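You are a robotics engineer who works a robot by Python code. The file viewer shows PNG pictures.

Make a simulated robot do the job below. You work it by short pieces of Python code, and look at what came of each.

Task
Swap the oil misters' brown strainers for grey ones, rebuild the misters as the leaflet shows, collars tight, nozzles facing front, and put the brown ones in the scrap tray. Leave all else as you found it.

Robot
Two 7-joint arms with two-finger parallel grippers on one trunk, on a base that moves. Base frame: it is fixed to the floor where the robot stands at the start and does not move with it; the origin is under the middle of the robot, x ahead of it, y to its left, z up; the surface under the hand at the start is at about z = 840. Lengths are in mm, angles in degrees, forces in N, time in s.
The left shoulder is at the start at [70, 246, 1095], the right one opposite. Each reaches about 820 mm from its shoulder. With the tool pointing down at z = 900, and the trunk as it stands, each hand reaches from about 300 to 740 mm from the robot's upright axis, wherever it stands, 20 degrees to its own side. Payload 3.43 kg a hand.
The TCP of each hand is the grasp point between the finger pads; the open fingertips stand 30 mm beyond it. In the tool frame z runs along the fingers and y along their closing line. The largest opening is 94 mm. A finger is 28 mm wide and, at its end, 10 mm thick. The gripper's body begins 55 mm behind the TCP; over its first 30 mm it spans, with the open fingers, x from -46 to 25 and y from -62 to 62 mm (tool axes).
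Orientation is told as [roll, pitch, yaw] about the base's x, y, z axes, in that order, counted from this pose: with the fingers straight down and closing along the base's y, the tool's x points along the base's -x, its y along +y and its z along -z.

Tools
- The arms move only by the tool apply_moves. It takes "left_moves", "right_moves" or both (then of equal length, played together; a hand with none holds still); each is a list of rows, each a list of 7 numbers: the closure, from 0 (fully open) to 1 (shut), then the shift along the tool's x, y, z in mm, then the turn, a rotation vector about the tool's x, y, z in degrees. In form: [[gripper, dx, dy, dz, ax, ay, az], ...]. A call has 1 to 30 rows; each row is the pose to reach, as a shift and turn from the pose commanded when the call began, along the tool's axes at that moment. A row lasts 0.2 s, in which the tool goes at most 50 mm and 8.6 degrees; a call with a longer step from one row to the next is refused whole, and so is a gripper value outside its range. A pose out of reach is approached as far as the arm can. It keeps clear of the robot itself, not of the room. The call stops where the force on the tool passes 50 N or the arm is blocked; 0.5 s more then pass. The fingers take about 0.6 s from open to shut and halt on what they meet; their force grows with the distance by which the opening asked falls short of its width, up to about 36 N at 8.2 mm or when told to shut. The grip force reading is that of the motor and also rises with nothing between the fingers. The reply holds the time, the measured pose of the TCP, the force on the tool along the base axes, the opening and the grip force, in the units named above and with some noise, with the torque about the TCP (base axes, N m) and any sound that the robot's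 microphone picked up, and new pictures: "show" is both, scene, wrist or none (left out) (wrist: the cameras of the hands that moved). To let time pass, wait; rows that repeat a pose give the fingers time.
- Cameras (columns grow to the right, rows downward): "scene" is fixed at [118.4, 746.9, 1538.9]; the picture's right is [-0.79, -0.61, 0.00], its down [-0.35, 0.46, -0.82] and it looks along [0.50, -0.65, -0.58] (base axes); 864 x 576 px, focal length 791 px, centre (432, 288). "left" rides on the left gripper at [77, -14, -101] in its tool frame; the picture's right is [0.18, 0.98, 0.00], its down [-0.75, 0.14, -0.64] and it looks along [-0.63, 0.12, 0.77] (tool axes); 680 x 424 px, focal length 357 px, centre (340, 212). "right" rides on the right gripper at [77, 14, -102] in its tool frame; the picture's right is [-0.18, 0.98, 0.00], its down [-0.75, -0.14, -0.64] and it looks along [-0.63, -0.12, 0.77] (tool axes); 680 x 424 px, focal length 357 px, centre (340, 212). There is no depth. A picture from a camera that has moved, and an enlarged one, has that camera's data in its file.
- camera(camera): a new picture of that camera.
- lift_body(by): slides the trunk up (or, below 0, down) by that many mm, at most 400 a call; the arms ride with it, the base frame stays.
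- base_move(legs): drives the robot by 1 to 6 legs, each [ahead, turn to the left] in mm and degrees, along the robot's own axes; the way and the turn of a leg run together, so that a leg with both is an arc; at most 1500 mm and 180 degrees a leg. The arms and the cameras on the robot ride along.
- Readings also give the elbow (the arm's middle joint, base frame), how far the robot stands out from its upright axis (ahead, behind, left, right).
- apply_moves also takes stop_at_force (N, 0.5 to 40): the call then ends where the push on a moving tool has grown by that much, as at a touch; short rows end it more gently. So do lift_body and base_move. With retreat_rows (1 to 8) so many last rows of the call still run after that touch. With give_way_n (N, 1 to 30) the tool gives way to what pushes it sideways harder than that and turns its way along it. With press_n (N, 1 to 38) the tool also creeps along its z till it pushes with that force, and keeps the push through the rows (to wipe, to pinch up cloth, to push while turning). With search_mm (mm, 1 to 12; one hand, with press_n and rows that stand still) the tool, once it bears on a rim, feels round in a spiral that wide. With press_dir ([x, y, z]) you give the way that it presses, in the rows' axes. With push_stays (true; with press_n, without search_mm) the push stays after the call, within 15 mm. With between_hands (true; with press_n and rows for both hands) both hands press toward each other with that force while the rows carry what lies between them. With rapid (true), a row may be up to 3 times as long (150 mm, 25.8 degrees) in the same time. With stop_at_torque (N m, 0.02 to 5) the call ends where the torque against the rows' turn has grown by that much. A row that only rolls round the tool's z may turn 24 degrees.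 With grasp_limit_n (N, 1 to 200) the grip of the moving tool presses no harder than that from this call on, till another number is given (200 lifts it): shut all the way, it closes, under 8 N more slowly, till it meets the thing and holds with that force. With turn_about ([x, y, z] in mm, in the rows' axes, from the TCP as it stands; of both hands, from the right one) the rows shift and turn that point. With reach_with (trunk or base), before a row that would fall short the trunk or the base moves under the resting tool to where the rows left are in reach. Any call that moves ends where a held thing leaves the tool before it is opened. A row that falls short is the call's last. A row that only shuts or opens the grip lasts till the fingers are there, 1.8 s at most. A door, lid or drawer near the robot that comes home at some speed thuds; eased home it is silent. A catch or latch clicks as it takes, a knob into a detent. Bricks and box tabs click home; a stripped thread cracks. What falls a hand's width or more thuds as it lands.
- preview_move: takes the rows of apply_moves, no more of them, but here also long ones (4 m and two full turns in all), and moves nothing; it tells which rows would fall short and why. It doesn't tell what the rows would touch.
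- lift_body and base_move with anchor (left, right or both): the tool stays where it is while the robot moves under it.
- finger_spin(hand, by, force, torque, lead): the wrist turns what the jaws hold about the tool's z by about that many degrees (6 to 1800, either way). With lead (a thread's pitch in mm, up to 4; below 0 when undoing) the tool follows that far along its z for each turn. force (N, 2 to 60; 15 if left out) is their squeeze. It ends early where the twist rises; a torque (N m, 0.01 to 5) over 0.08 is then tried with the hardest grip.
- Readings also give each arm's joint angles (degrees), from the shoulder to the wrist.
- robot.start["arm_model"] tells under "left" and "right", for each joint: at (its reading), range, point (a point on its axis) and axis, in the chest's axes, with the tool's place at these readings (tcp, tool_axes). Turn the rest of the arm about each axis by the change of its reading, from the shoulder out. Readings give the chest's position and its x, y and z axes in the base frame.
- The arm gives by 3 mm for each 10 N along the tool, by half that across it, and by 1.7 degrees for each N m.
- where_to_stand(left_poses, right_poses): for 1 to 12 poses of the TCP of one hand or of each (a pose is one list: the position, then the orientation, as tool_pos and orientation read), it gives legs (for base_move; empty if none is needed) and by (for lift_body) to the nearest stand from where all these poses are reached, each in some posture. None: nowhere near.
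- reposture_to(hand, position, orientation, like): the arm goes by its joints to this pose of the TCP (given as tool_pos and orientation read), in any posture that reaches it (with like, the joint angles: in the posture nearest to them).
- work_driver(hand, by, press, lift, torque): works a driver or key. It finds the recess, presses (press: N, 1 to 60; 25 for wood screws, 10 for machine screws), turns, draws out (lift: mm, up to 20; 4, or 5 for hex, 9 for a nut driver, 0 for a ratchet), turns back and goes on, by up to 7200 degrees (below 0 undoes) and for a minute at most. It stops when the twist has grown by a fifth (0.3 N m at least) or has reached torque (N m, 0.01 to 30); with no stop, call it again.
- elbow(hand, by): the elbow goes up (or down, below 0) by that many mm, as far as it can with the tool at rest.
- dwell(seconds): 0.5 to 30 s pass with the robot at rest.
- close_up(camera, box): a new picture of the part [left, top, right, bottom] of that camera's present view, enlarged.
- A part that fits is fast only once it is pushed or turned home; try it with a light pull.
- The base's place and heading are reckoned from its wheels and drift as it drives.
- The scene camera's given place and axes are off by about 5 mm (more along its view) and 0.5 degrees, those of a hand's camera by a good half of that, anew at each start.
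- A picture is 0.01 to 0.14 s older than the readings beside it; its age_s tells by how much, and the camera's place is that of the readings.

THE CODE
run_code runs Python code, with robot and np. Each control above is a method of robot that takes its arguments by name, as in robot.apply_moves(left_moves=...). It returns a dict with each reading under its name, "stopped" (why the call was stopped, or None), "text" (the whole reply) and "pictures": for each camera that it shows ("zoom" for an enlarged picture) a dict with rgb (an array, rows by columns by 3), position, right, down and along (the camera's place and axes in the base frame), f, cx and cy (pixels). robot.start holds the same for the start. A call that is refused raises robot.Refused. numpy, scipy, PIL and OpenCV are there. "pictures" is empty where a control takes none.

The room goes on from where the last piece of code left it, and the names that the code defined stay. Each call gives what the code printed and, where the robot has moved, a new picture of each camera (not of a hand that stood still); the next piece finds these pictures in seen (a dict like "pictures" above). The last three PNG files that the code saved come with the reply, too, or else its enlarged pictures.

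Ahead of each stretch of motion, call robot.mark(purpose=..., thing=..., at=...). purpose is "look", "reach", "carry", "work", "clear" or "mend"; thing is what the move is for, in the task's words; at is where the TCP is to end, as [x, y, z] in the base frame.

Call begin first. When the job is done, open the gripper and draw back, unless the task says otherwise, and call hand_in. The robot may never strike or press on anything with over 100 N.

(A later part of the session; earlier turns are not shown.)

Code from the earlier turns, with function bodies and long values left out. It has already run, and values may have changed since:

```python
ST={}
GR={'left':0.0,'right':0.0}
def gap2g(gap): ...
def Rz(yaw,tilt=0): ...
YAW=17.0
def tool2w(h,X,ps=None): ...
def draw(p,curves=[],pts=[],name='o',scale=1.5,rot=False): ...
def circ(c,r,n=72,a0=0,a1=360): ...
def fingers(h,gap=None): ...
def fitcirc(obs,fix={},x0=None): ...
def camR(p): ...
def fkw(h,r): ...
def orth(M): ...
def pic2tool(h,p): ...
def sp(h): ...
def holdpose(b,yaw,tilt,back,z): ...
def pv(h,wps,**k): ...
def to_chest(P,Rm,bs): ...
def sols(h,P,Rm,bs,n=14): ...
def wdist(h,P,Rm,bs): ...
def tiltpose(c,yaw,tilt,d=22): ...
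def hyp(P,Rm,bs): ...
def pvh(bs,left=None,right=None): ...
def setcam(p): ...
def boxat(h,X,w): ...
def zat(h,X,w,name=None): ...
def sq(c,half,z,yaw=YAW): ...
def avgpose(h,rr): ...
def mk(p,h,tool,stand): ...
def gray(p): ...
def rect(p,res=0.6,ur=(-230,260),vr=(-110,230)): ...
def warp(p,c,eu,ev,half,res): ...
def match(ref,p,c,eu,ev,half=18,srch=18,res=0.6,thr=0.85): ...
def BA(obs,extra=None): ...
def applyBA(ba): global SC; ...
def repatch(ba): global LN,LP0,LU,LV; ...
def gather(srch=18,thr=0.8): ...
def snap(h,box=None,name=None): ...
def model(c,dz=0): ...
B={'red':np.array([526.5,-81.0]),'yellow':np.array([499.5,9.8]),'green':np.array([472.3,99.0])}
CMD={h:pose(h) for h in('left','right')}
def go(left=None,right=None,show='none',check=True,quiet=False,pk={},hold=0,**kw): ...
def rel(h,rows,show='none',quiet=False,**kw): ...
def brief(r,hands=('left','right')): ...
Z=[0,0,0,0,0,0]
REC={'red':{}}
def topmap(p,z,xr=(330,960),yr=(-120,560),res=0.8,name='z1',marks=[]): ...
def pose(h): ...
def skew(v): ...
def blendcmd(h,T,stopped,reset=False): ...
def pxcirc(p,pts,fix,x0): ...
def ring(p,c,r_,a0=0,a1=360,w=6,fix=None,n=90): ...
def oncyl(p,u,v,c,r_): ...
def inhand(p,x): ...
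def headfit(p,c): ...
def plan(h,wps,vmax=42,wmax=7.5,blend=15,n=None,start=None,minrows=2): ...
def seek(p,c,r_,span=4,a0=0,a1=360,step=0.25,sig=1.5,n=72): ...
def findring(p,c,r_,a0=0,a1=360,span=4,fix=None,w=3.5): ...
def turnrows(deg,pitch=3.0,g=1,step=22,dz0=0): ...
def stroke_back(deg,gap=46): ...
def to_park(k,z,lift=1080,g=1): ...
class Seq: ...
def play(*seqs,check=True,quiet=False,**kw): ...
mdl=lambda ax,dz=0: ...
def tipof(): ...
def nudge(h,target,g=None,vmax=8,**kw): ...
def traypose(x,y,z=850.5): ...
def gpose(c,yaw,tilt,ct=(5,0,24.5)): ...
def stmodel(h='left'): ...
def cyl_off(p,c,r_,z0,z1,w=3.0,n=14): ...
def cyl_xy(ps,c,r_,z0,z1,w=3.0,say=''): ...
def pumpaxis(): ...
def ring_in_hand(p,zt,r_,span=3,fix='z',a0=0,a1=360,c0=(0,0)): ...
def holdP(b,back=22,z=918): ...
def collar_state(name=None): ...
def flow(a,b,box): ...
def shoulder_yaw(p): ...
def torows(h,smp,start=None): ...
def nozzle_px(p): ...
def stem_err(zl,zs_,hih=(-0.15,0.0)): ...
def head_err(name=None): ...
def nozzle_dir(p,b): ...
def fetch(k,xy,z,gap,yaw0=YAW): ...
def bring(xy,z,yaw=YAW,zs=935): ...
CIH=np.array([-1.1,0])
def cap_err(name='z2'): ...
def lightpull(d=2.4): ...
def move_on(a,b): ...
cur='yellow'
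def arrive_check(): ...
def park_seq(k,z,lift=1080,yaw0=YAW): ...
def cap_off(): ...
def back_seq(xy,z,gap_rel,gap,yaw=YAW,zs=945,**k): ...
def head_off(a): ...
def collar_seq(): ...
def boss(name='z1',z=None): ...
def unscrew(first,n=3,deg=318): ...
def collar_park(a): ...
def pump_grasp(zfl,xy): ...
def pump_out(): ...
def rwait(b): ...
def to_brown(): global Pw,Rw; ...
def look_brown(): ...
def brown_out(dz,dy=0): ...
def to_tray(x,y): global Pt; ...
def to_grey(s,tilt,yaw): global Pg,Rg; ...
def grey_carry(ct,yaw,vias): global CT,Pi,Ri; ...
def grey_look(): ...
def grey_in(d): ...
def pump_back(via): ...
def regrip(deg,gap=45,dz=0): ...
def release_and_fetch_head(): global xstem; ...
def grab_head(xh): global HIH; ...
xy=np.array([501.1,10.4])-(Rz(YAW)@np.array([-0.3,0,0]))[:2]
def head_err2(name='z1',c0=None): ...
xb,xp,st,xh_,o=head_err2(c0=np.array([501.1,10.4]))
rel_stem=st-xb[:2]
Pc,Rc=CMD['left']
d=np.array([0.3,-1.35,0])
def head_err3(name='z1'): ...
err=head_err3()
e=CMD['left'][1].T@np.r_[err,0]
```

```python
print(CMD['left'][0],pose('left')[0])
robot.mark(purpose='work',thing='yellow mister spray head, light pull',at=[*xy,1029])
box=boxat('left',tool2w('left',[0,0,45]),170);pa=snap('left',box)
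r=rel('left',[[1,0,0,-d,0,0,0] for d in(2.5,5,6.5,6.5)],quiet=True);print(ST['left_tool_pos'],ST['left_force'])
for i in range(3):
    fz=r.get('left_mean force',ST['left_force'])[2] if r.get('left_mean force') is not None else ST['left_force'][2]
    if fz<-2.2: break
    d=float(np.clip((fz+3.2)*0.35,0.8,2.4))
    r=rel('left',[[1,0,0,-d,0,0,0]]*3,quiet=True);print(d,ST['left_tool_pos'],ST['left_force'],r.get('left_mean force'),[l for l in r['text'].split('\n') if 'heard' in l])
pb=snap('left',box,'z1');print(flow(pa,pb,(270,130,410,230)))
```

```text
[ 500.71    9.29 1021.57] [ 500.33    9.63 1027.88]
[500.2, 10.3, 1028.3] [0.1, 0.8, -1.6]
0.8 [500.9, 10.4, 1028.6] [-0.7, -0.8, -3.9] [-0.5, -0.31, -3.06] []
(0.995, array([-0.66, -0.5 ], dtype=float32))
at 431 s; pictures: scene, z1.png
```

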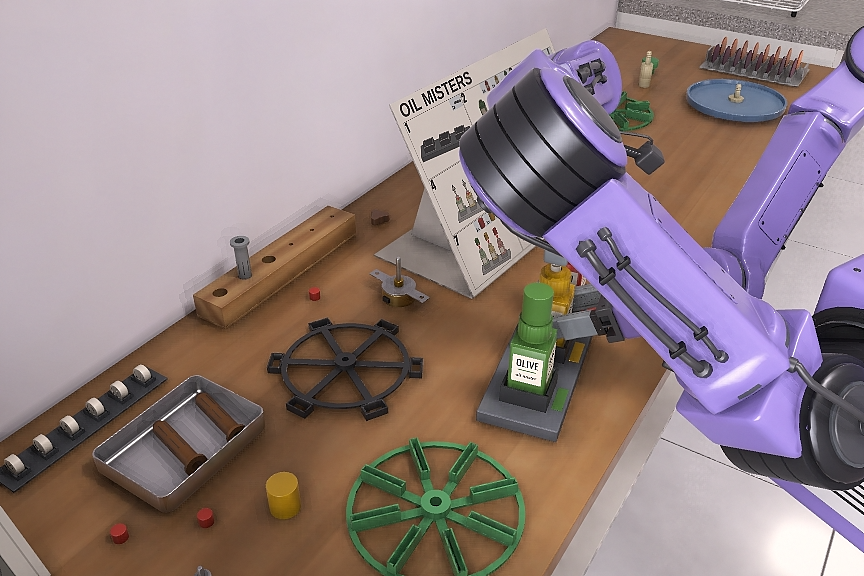

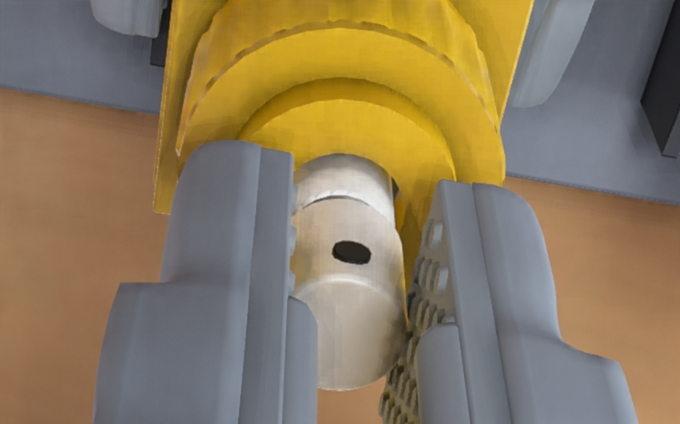

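```python
def release_and_fetch_cap(relieve=1.0):
    cp=REC[cur]['cap_park'][0][:2]
    robot.mark(purpose='clear',thing=cur+' mister spray head',at=[*B[cur],1075])
    r=rel('left',[[1,0,0,relieve,0,0,0],[gap2g(30),0,0,relieve,0,0,0],[gap2g(30),0,0,relieve,0,0,0]],quiet=True)
    zl=zat('left',np.r_[B[cur],1003],120,'z1');a=nozzle_dir(zl,cur);REC[cur]['nozzle']=a
    if abs(a-197)>8: raise Exception('nozzle')
    robot.mark(purpose='reach',thing=cur+' mister cap',at=[*cp,888])
    L=fetch('cap',cp,888+45,48) if False else None
    p,_=CMD['left'];g0=GR['left'];g=gap2g(48)
    L=Seq('left').mv((np.r_[p[:2],1075],Rz(YAW),g0),([p[0]+45,max(p[1]+130,120),1090],Rz(YAW),g),(np.r_[cp+[0,-20],1000],Rz(YAW),g),(np.r_[cp,945],Rz(YAW),g),(np.r_[cp,888],Rz(YAW),g))
    r=play(L)
    zl=zat('left',tool2w('left',[0,0,14]),190);a,x,m=ring_in_hand(zl,pose('left')[0][2]-880.2,16.2,span=3.5);print('  cap',a,x,m);draw(zl,[circ(x[:3],x[3])],name='z2',scale=1);return a
print(REC[cur]['cap_park'][0],CIH)
a=release_and_fetch_cap()
```

```text
[592.26 398.8  887.63] [-1.1  0. ]
  head top [ 500.47    9.81 1008.3     6.89] nozzle [ 493.54    7.51 1004.8 ] faces 198.3 (front is 197)
t 436.1 stopped: None
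  left [592.1, 398.7, 888.5] [0.0, 0.0, 16.9] F [-0.2, 0.3, -0.3] T [-0.02, 0.01, -0.02] gap 48.1 0.0 q [148, 100, 37, 98, -59, -117, 78]
  elbows [274.5, 495.5, 1050.0] [268.6, -317.1, 1191.5]
  cap [ 0.57 -0.22  8.51] [591.82 398.83 880.2   16.24] 0.05821474174372554
at 436 s; pictures: scene, left, z1.png, z2.png
```

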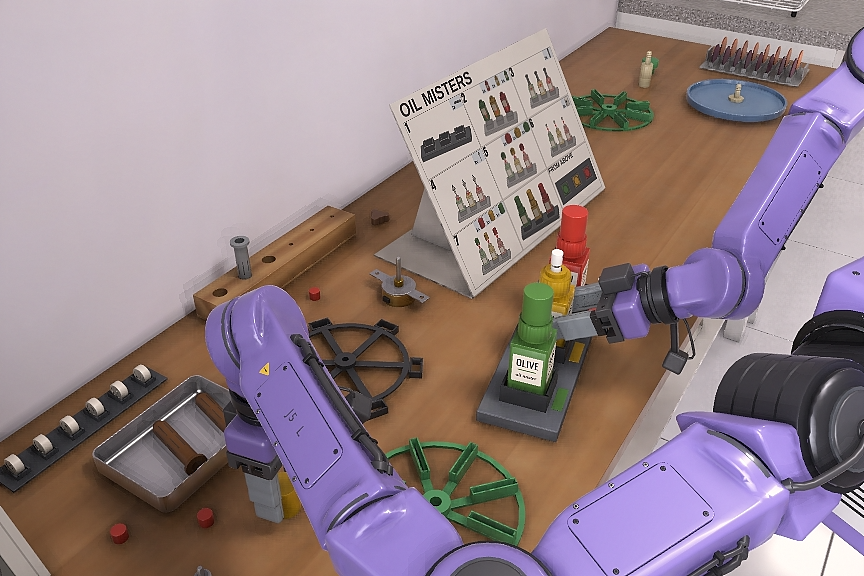

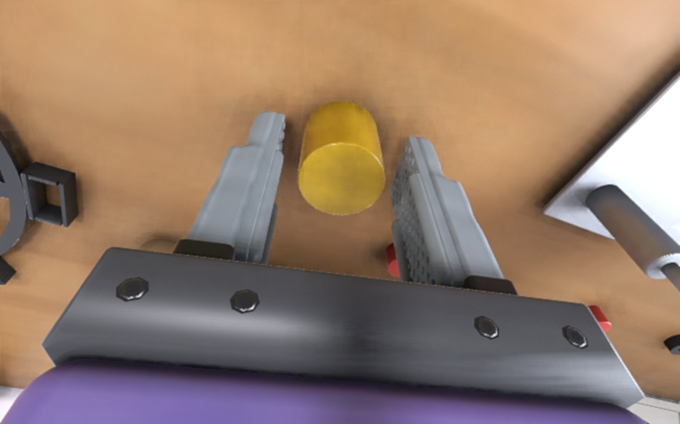

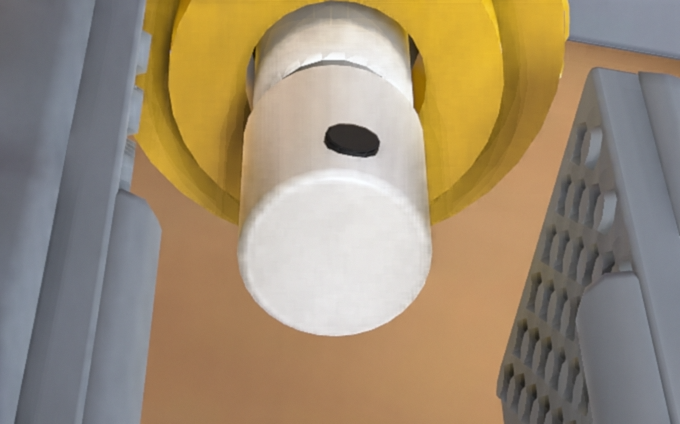

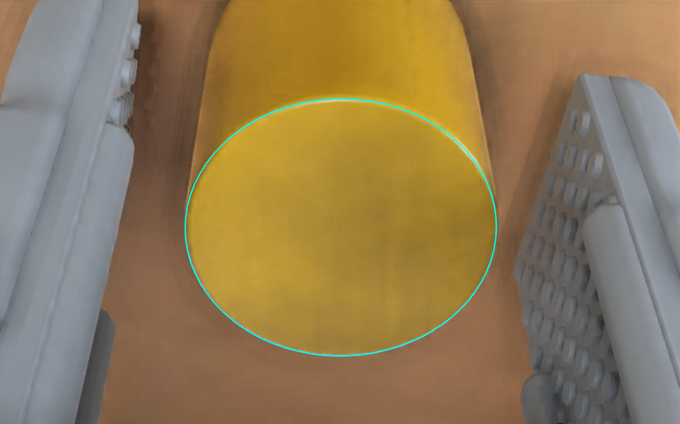

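```python
r=rel('left',[[1]+Z],grasp_limit_n=26)
zl=zat('left',tool2w('left',[0,0,26]),200);P=zl['tool'][0]
xb_,m,e=findring(zl,np.r_[P[:2],841],16.5,a0=145,a1=255,span=3,fix={'z':841,'r':16.5});print('foot',inhand(zl,xb_),xb_,m)
for zt in (8.3,9.3,10.3):
    a,x,m=ring_in_hand(zl,zt,16.2,span=2.5,a0=120,a1=275);print(zt,a,x[3],m)
draw(zl,[circ(xb_[:3],xb_[3]),circ(x[:3],x[3])],name='z1')
```

```text
t 437.5 stopped: None
  left [591.8, 398.9, 888.7] [0.0, 0.0, 17.0] F [-0.2, 0.2, 0.0] T [0.0, -0.04, 0.01] gap 32.9 21.2 q [148, 100, 37, 98, -59, -117, 78]
foot [-0.1  -0.   47.57] [591.8  399.53 841.    16.5 ] 0.033395302433305574
8.3 [ 0.92 -0.4   8.3 ] 16.52919403202546 0.05455468172669953
9.3 [-0.08 -0.63  9.3 ] 16.723380641259983 0.06606689715341219
10.3 [-0.73 -0.5  10.3 ] 16.8334105914235 0.07003658915717814
at 438 s; pictures: scene, left, z1.png
```

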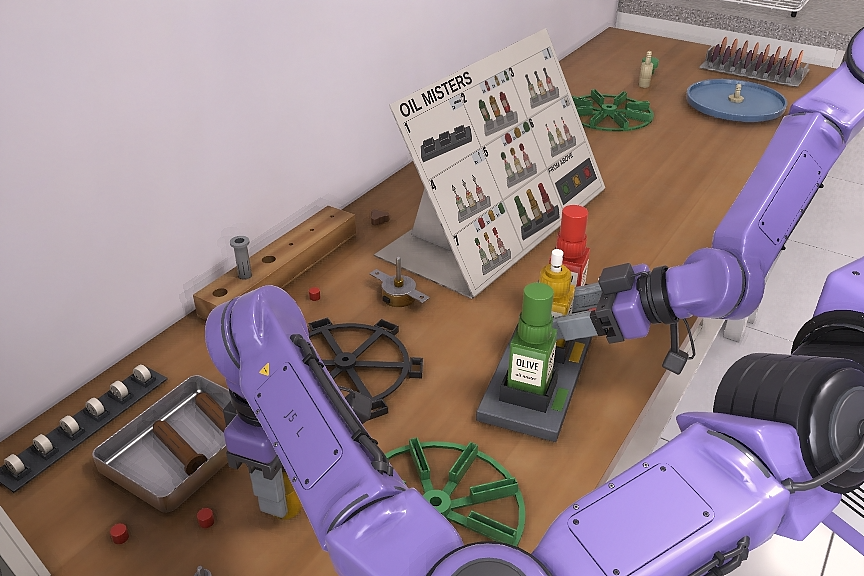

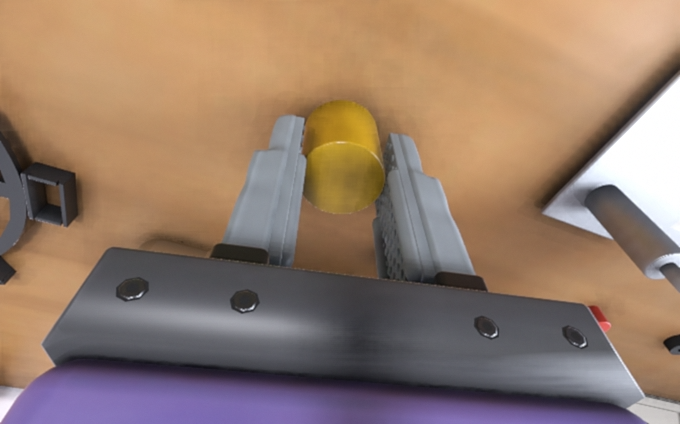

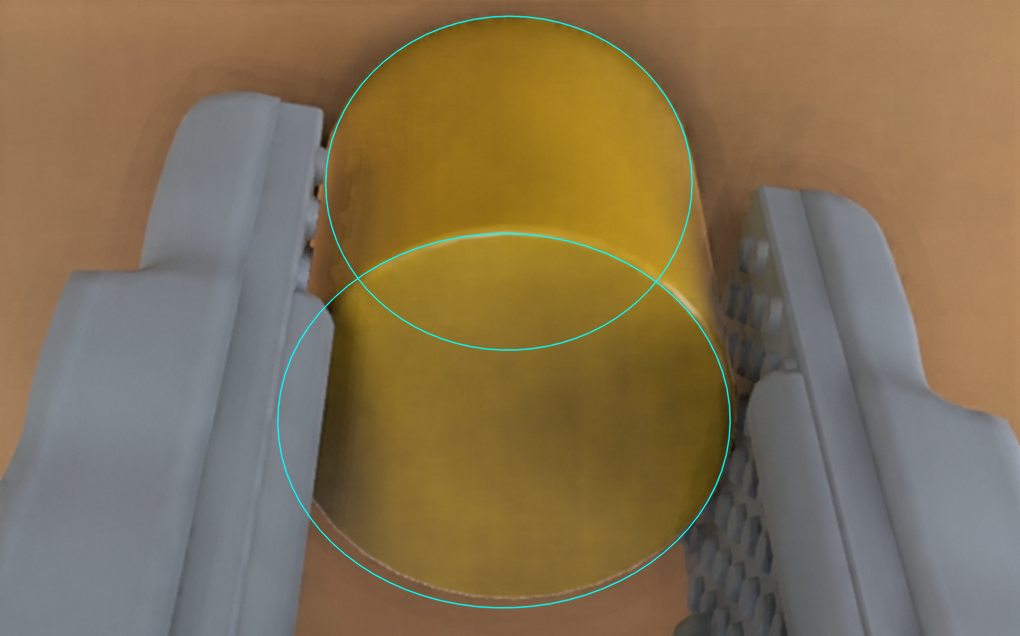

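```python
CIH=inhand(zl,xb_)[:2]
xy=np.array([500.3,9.9])
robot.mark(purpose='carry',thing='yellow mister cap',at=[*xy,1036])
r=play(bring(xy,1036))
def cap_err2(name='z1'):
    zl=zat('left',np.r_[B[cur],990],190);P,Rm=zl['tool']
    xb,m,e=findring(zl,np.r_[B[cur],975.5],13.5,a0=160,a1=250,span=2.5,fix={'z':975.5,'r':13.5})
    xc_,m2,e=findring(zl,np.r_[B[cur],975.5],18.8,a0=135,a1=265,span=2.5,fix={'z':975.5,'r':18.8})
    cp=P+Rm@np.array([CIH[0],CIH[1],47.5]);print('  boss base',xb,m,'collar',xc_,m2,'cap',cp,'err',xb[:2]-cp[:2],xc_[:2]-cp[:2])
    draw(zl,[circ(xb[:3],13.5),circ(xc_[:3],xc_[3]),circ(cp,16.5)],name=name);return xb[:2]-cp[:2],xc_[:2]-cp[:2]
e1,e2=cap_err2()
```

```text
t 441.2 stopped: None
  left [501.4, 8.2, 1036.2] [0.1, 0.1, 16.8] F [-0.3, -0.7, 0.1] T [-0.03, 0.02, 0.03] gap 32.9 21.8 q [138, 40, 56, 108, -27, -97, 121]
  elbows [390.1, 323.3, 1261.0] [267.4, -318.5, 1195.3]
  boss base [500.63   9.59 975.5   13.5 ] 0.02250032308304384 collar [500.39   9.45 975.5   18.8 ] 0.03073759144750099 cap [501.     8.04 988.91] err [-0.37  1.55] [-0.61  1.41]
at 441 s; pictures: scene, left, z1.png
```

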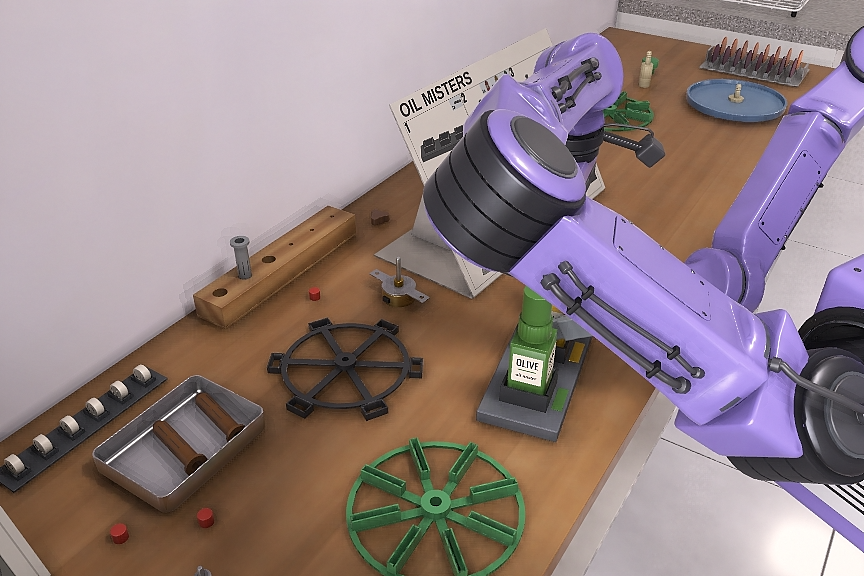

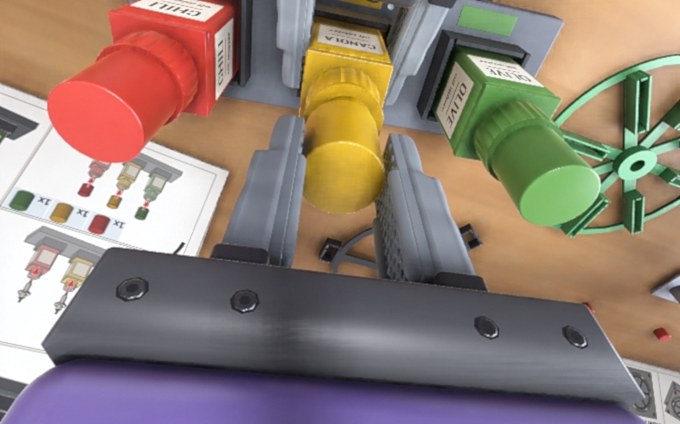

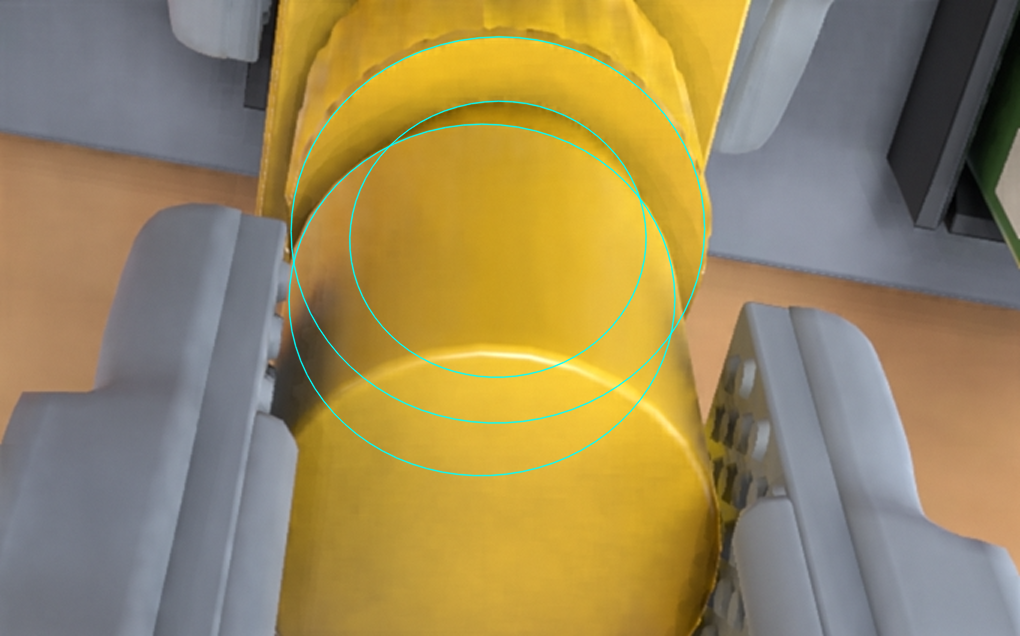

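```python
def cap_press(e):
    e=CMD['left'][1].T@np.r_[e,0]
    robot.mark(purpose='work',thing=cur+' mister cap, press on',at=[*B[cur],1024])
    r=rel('left',[[1,e[0],e[1],d,0,0,0] for d in np.arange(2,20.1,2)],stop_at_force=17);return r
e=CMD['left'][1].T@np.r_[(e1+e2)/2*0.75,0]
r=rel('left',[[1,e[0]*.7,e[1]*.7,2.2,0,0,0],[1,e[0],e[1],4.5,0,0,0]])
e1,e2=cap_err2()
if np.linalg.norm(e2)<0.9:
    r=cap_press(e2*0.7)
    zl=zat('left',np.r_[B[cur],990],190,'z2')
```

```text
t 442.2 stopped: None
  left [501.4, 11.2, 1031.5] [0.1, 0.2, 16.8] F [0.5, 0.3, 0.0] T [0.0, -0.03, 0.0] gap 32.9 20.9 q [138, 41, 56, 109, -27, -96, 121]
  boss base [501.26  10.53 975.5   13.5 ] 0.08316311207425553 collar [500.77  10.11 975.5   18.8 ] 0.03446999367426429 cap [500.81  10.63 983.99] err [ 0.44 -0.1 ] [-0.04 -0.52]
t 444.6 stopped: stopped in row 10 (left hand): the force on the tool changed by as much as was asked; the commanded pose now lies on the row's line, as far along as the tool got
  left [498.9, 10.3, 1024.0] [0.0, 0.2, 16.8] F [-1.1, 0.3, 0.7] T [-0.03, 0.02, -0.02] gap 32.9 21.5 q [138, 40, 55, 110, -28, -95, 120]
  ( right [479.5, 3.4, 917.6] F [-0.8, 0.1, 4.1] T [0.03, 0.08, -0.04] )
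  | heard: snap
  | stopped in row 10 (left hand): the force on the tool changed by as much as was asked; the commanded pose now lies on the row's line, as far along as the tool got
at 445 s; pictures: scene, left, z1.png, z2.png
```

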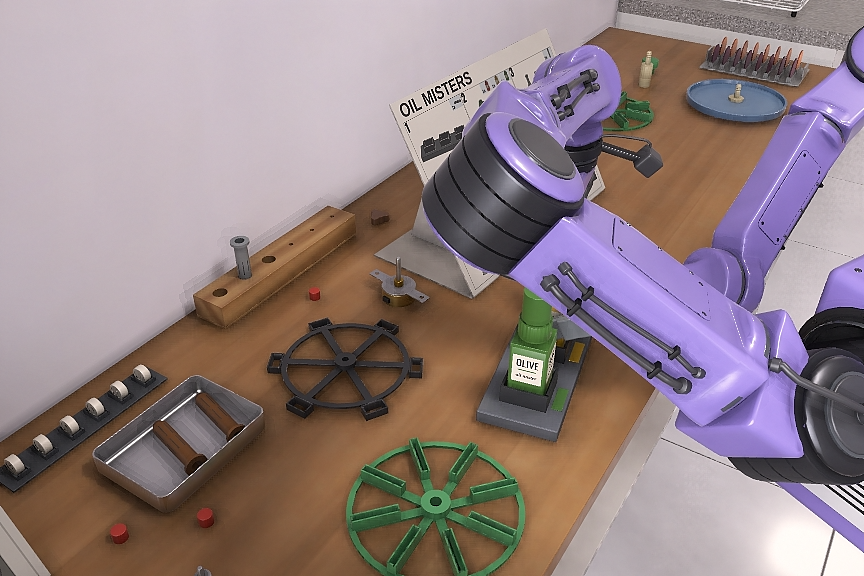

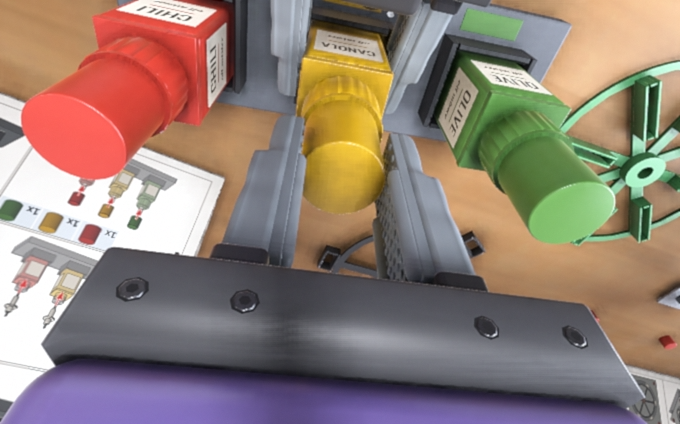

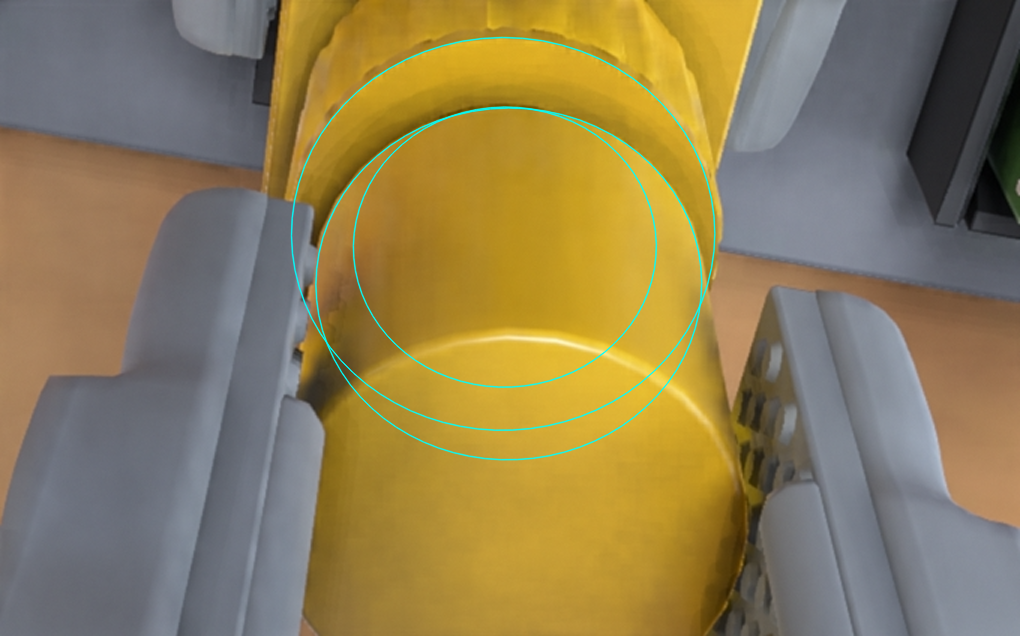

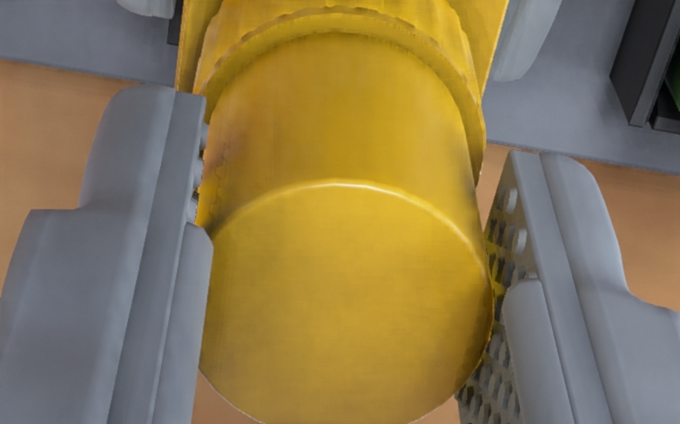

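```python
robot.mark(purpose='work',thing='yellow mister cap, light pull',at=[*B[cur],1025])
r=lightpull();print(ST['left_tool_pos'])
```

```text
pull [0.19, 0.75, -4.1] right [-0.6, -1.2, 3.9] [] shift (0.813, array([0.21, 0.97], dtype=float32))
[498.7, 10.1, 1024.3]
at 446 s; pictures: scene, 751_zoom.png, 753_zoom.png
```

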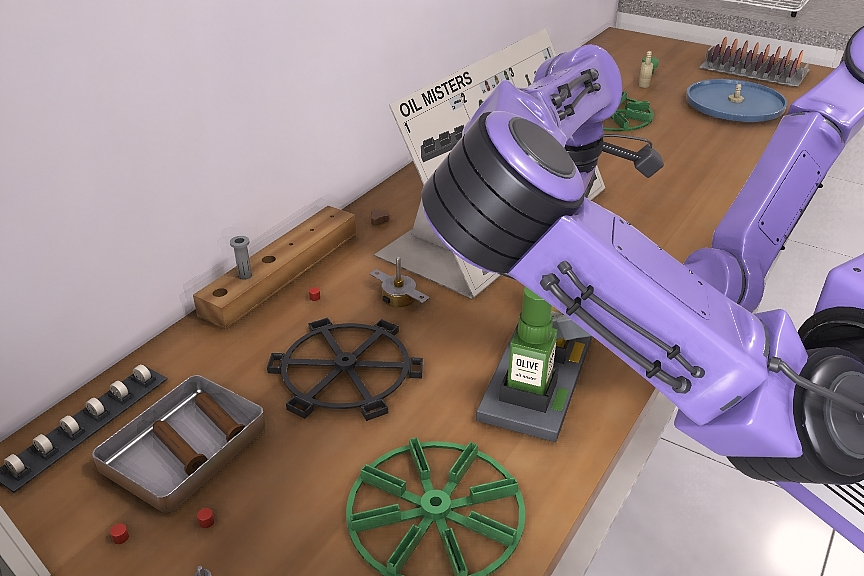

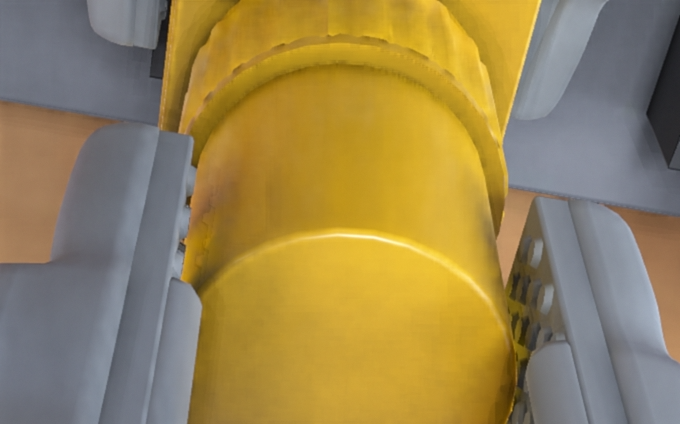

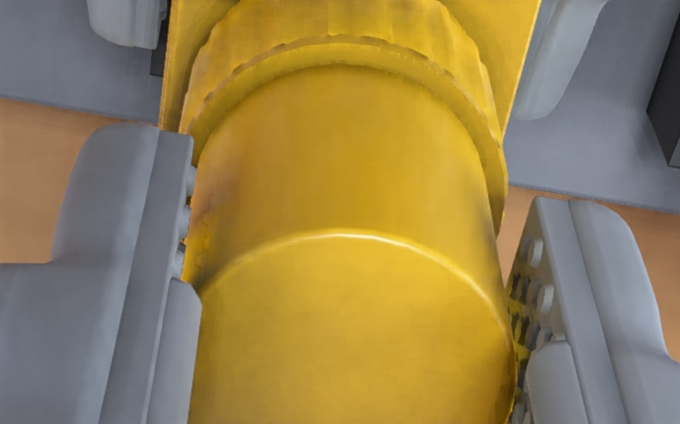

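```python
L,R=move_on('yellow','green');print(len(L.smp),len(R.smp))
robot.mark(purpose='reach',thing='green mister cap and bottle',at=[*B['green'],1025])
r=play(L,R);cur='green';REC[cur]={}
a,x=arrive_check()
```

```text
13 13
t 449.6 stopped: None
  left [471.6, 100.9, 1023.9] [-0.1, 0.0, 16.9] F [0.4, 0.2, -0.2] T [0.0, 0.01, -0.02] gap 47.7 0.0 q [149, 60, 48, 125, -30, -103, 122]
  right [451.3, 94.6, 916.5] [0.0, -61.8, 16.4] F [0.1, 0.6, -0.5] T [0.0, 0.0, 0.0] gap 60.9 0.1 q [109, -13, 67, 108, -127, -78, 136]
  elbows [347.0, 414.1, 1224.4] [283.9, -242.2, 1172.6]
  cap in hand [ 0.71 -0.17  8.19] [ 471.11  101.06 1014.6    16.26] 0.0991326633487617
  bottle sideways in right cam (array([-0.17,  0.99]), np.float64(1.720000000000005), np.float64(0.40000000000000036)) right pose [ 0.5  -0.11 -2.39]
at 450 s; pictures: scene, right, left, z1.png, z2.png
```

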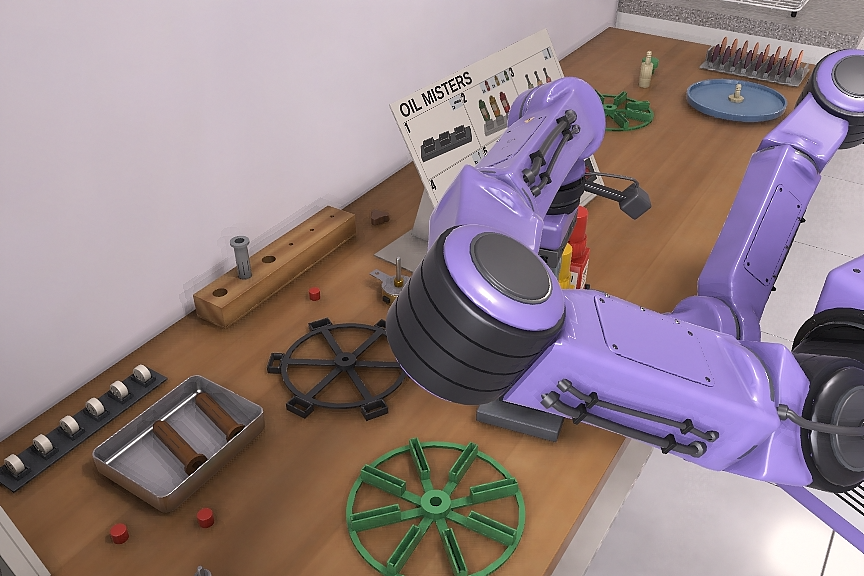

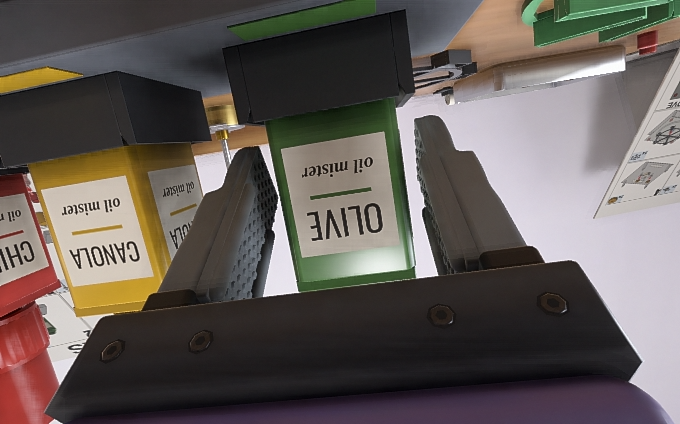

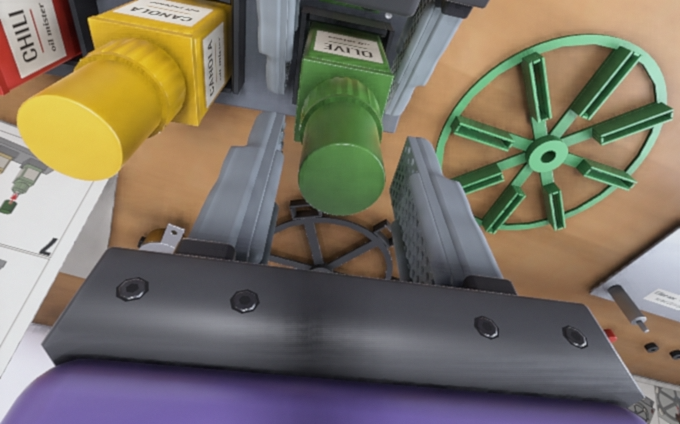

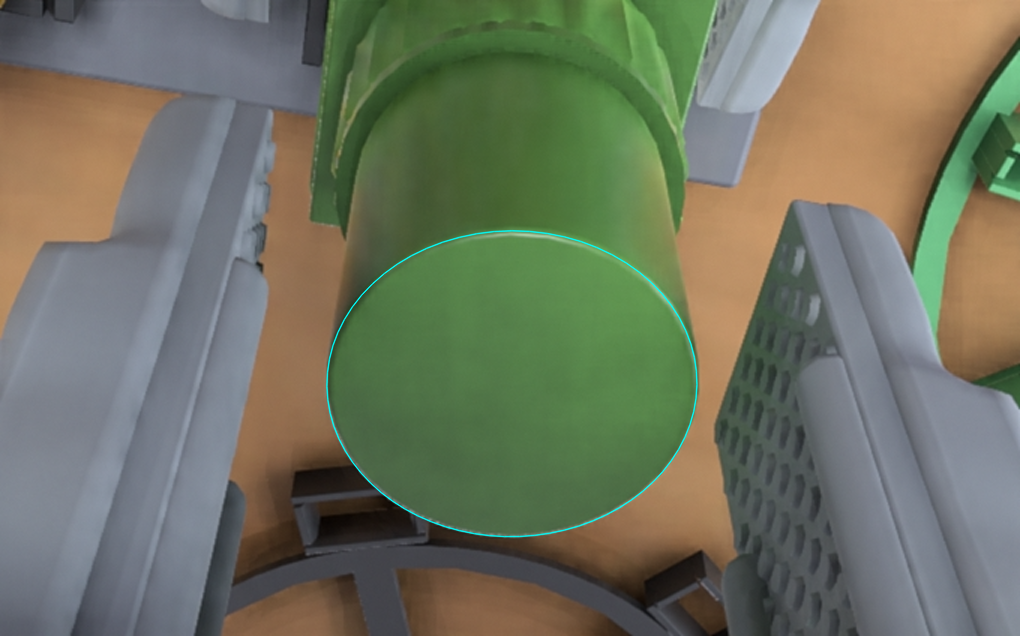

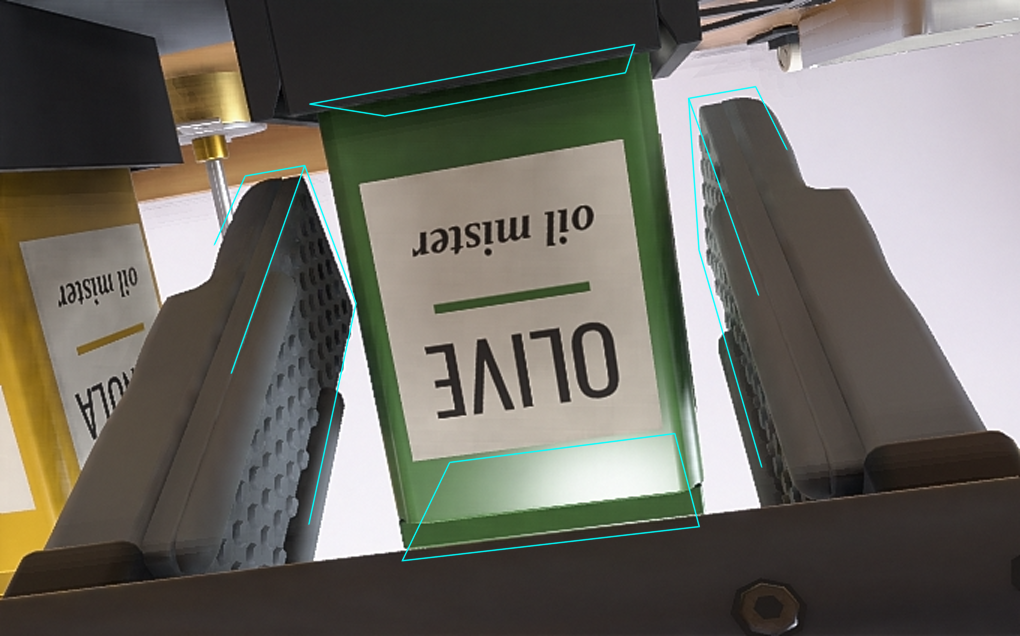

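```python
cap_off()
print(REC[cur]['cap'][0],REC[cur]['cap_park'][0],ST['left_force'])
zs_=zat('scene',np.r_[B[cur],980],160,'z1')
```

```text
t 450.8 stopped: None
  left [471.6, 101.0, 1023.9] [-0.1, 0.0, 16.9] F [-0.5, -0.9, 0.3] T [0.01, -0.03, 0.0] gap 32.9 21.8 q [149, 60, 48, 124, -30, -103, 122]
  right [451.4, 94.8, 916.6] [-0.2, -61.9, 16.5] F [0.1, 0.0, -0.1] T [0.01, 0.01, 0.03] gap 49.5 35.9 q [109, -13, 67, 108, -127, -78, 136]
t 452.1 stopped: None
  left [472.0, 102.5, 1041.3] [-0.2, 0.0, 16.9] F [0.2, -0.2, -0.1] T [0.0, 0.02, 0.0] gap 32.9 21.5 q [151, 59, 48, 123, -26, -105, 122]
  | heard: pop
t 455.4 stopped: None
  left [593.7, 399.2, 887.2] [-0.1, 0.0, 16.9] F [-0.4, 0.0, 1.5] T [-0.01, -0.01, 0.03] gap 32.9 21.5 q [150, 101, 34, 97, -59, -117, 78]
  elbows [274.4, 492.3, 1049.7] [283.9, -242.2, 1172.6]
[ 471.92  101.58 1022.98] [593.68 399.97 886.47] [-0.4, 0.0, 1.5]
at 455 s; pictures: scene, right, left, z1.png
```

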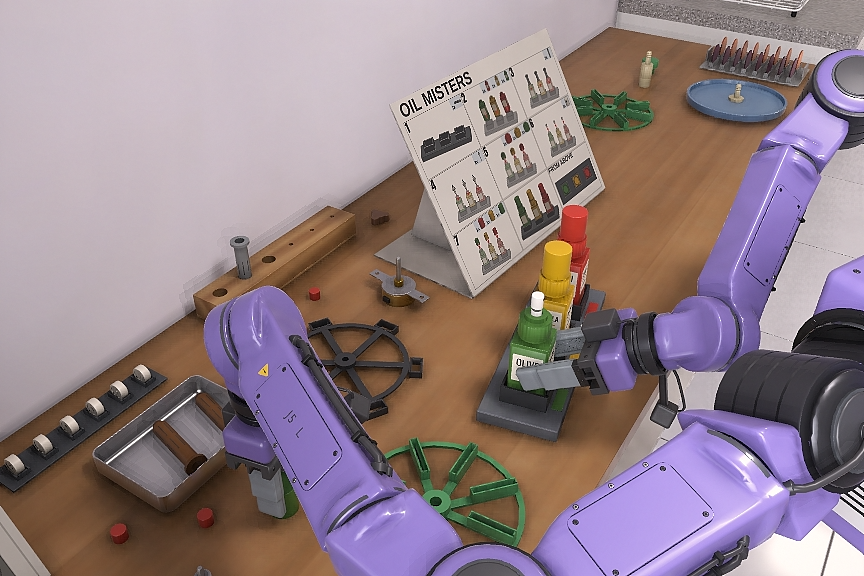

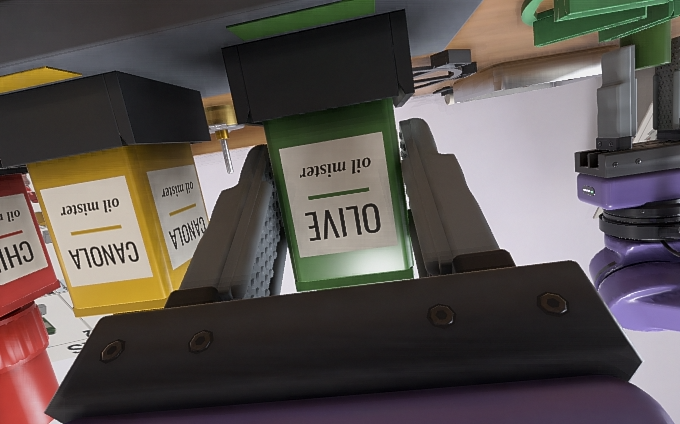

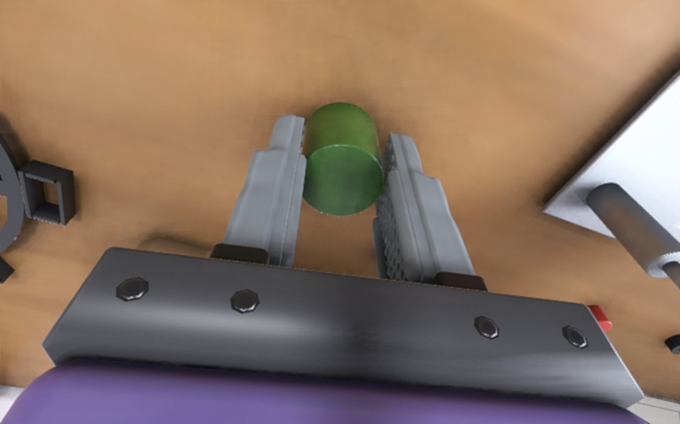

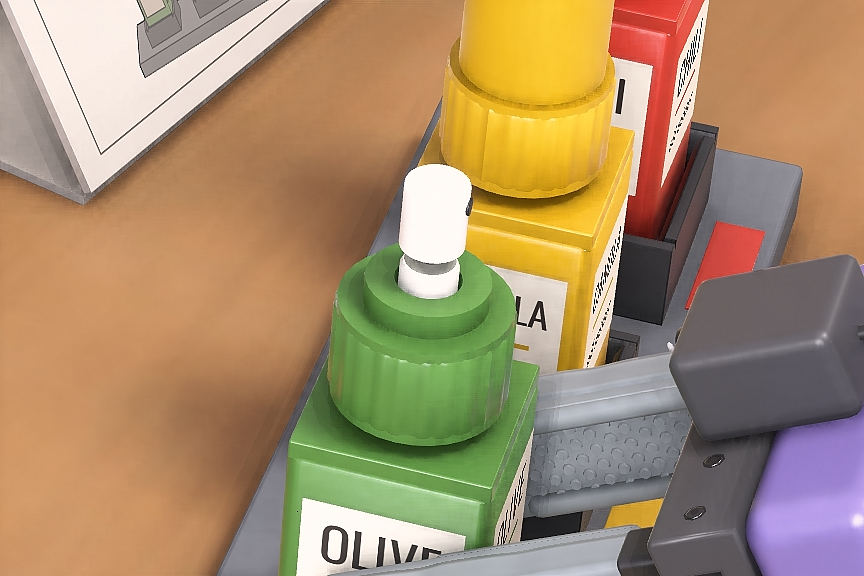

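```python
L=back_seq(B[cur],1029,46,27);print(len(L.smp))
robot.mark(purpose='reach',thing='green mister spray head',at=[*B[cur],1029])
r=play(L)
zl=zat('left',np.r_[B[cur],1003],120);a,x,m=ring_in_hand(zl,zl['tool'][0][2]-1008.3,6.9);print(a,x,m);draw(zl,[circ(x[:3],x[3])],name='z1',scale=1)
nz=nozzle_dir(zl,cur)
```

```text
17
t 459.6 stopped: None
  left [471.3, 101.2, 1029.7] [-0.1, 0.0, 17.1] F [0.5, 0.5, 0.5] T [0.0, -0.02, 0.01] gap 26.7 0.1 q [146, 61, 52, 124, -29, -106, 124]
  elbows [354.0, 416.1, 1218.9] [286.6, -243.7, 1175.0]
[-0.23 -0.23 21.04] [ 472.02  100.82 1008.3     6.88] 0.02238714239450479
  head top [ 472.02  100.82 1008.3     6.88] nozzle [ 465.09   98.51 1004.81] faces 198.5 (front is 197)
at 460 s; pictures: scene, left, z1.png
```

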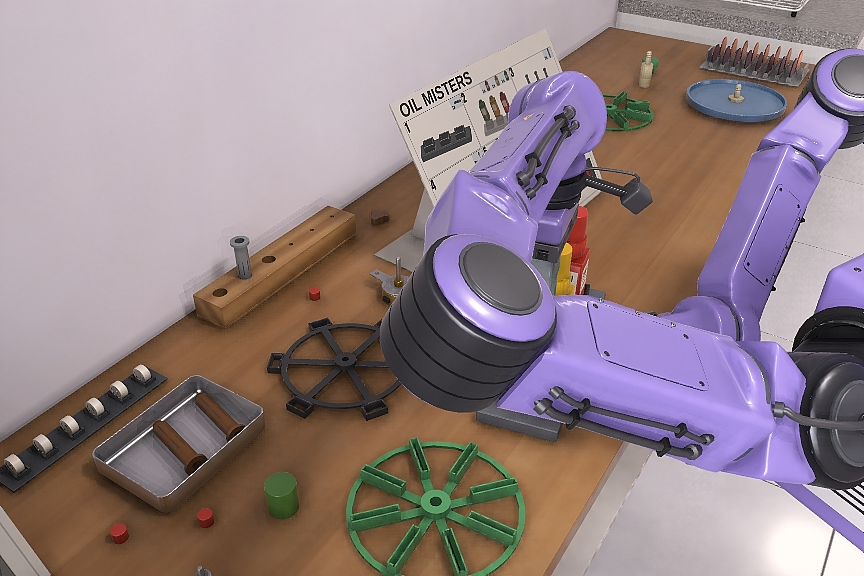

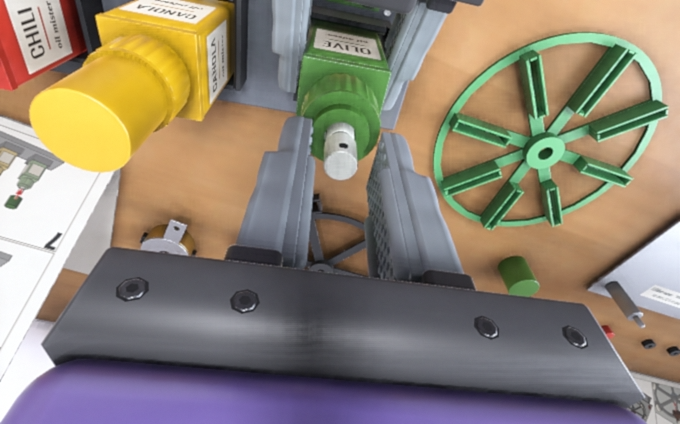

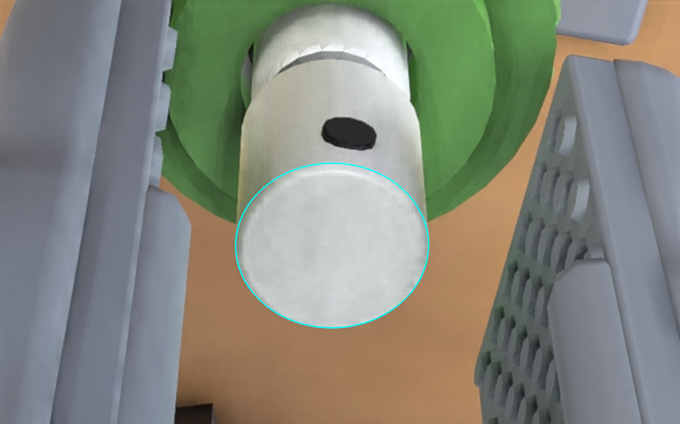

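```python
head_off(a)
print(REC[cur]['head_park'][0])
```

```text
t 460.9 stopped: None
  left [471.7, 101.1, 1029.4] [-0.1, 0.1, 17.1] F [-1.6, 1.4, 0.4] T [0.01, 0.03, 0.04] gap 12.9 21.8 q [146, 61, 52, 124, -29, -106, 124]
[array([355.58, 152.57])]
t 462.3 stopped: None
  left [471.5, 100.1, 1046.9] [-0.1, 0.1, 17.1] F [0.1, -0.7, -0.3] T [0.0, 0.01, -0.02] gap 12.9 21.2 q [148, 60, 52, 123, -26, -108, 125]
  ( right [451.5, 94.8, 916.5] F [0.8, 0.0, 1.8] T [0.0, -0.02, 0.04] )
  | heard: pop
t 465.2 stopped: None
  left [592.4, 289.3, 882.5] [0.0, 0.1, 16.9] F [-1.4, -0.2, 0.7] T [-0.02, 0.0, 0.01] gap 12.9 21.0 q [134, 84, 40, 105, -57, -99, 86]
  elbows [316.8, 477.4, 1114.4] [282.6, -245.7, 1176.9]
t 466.9 stopped: stopped in row 5 (left hand): the force on the tool changed by as much as was asked; the commanded pose now lies on the row's line, as far along as the tool got
  left [593.0, 288.4, 878.2] [0.0, 0.1, 16.9] F [-0.2, -0.2, 0.7] T [0.02, -0.02, 0.01] gap 12.9 21.1 q [133, 84, 40, 105, -58, -98, 86]
  | stopped in row 5 (left hand): the force on the tool changed by as much as was asked; the commanded pose now lies on the row's line, as far along as the tool got
[array([355.54, 152.97])]
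[593.02 288.14 877.85]
at 467 s; pictures: scene, left, z1.png
```

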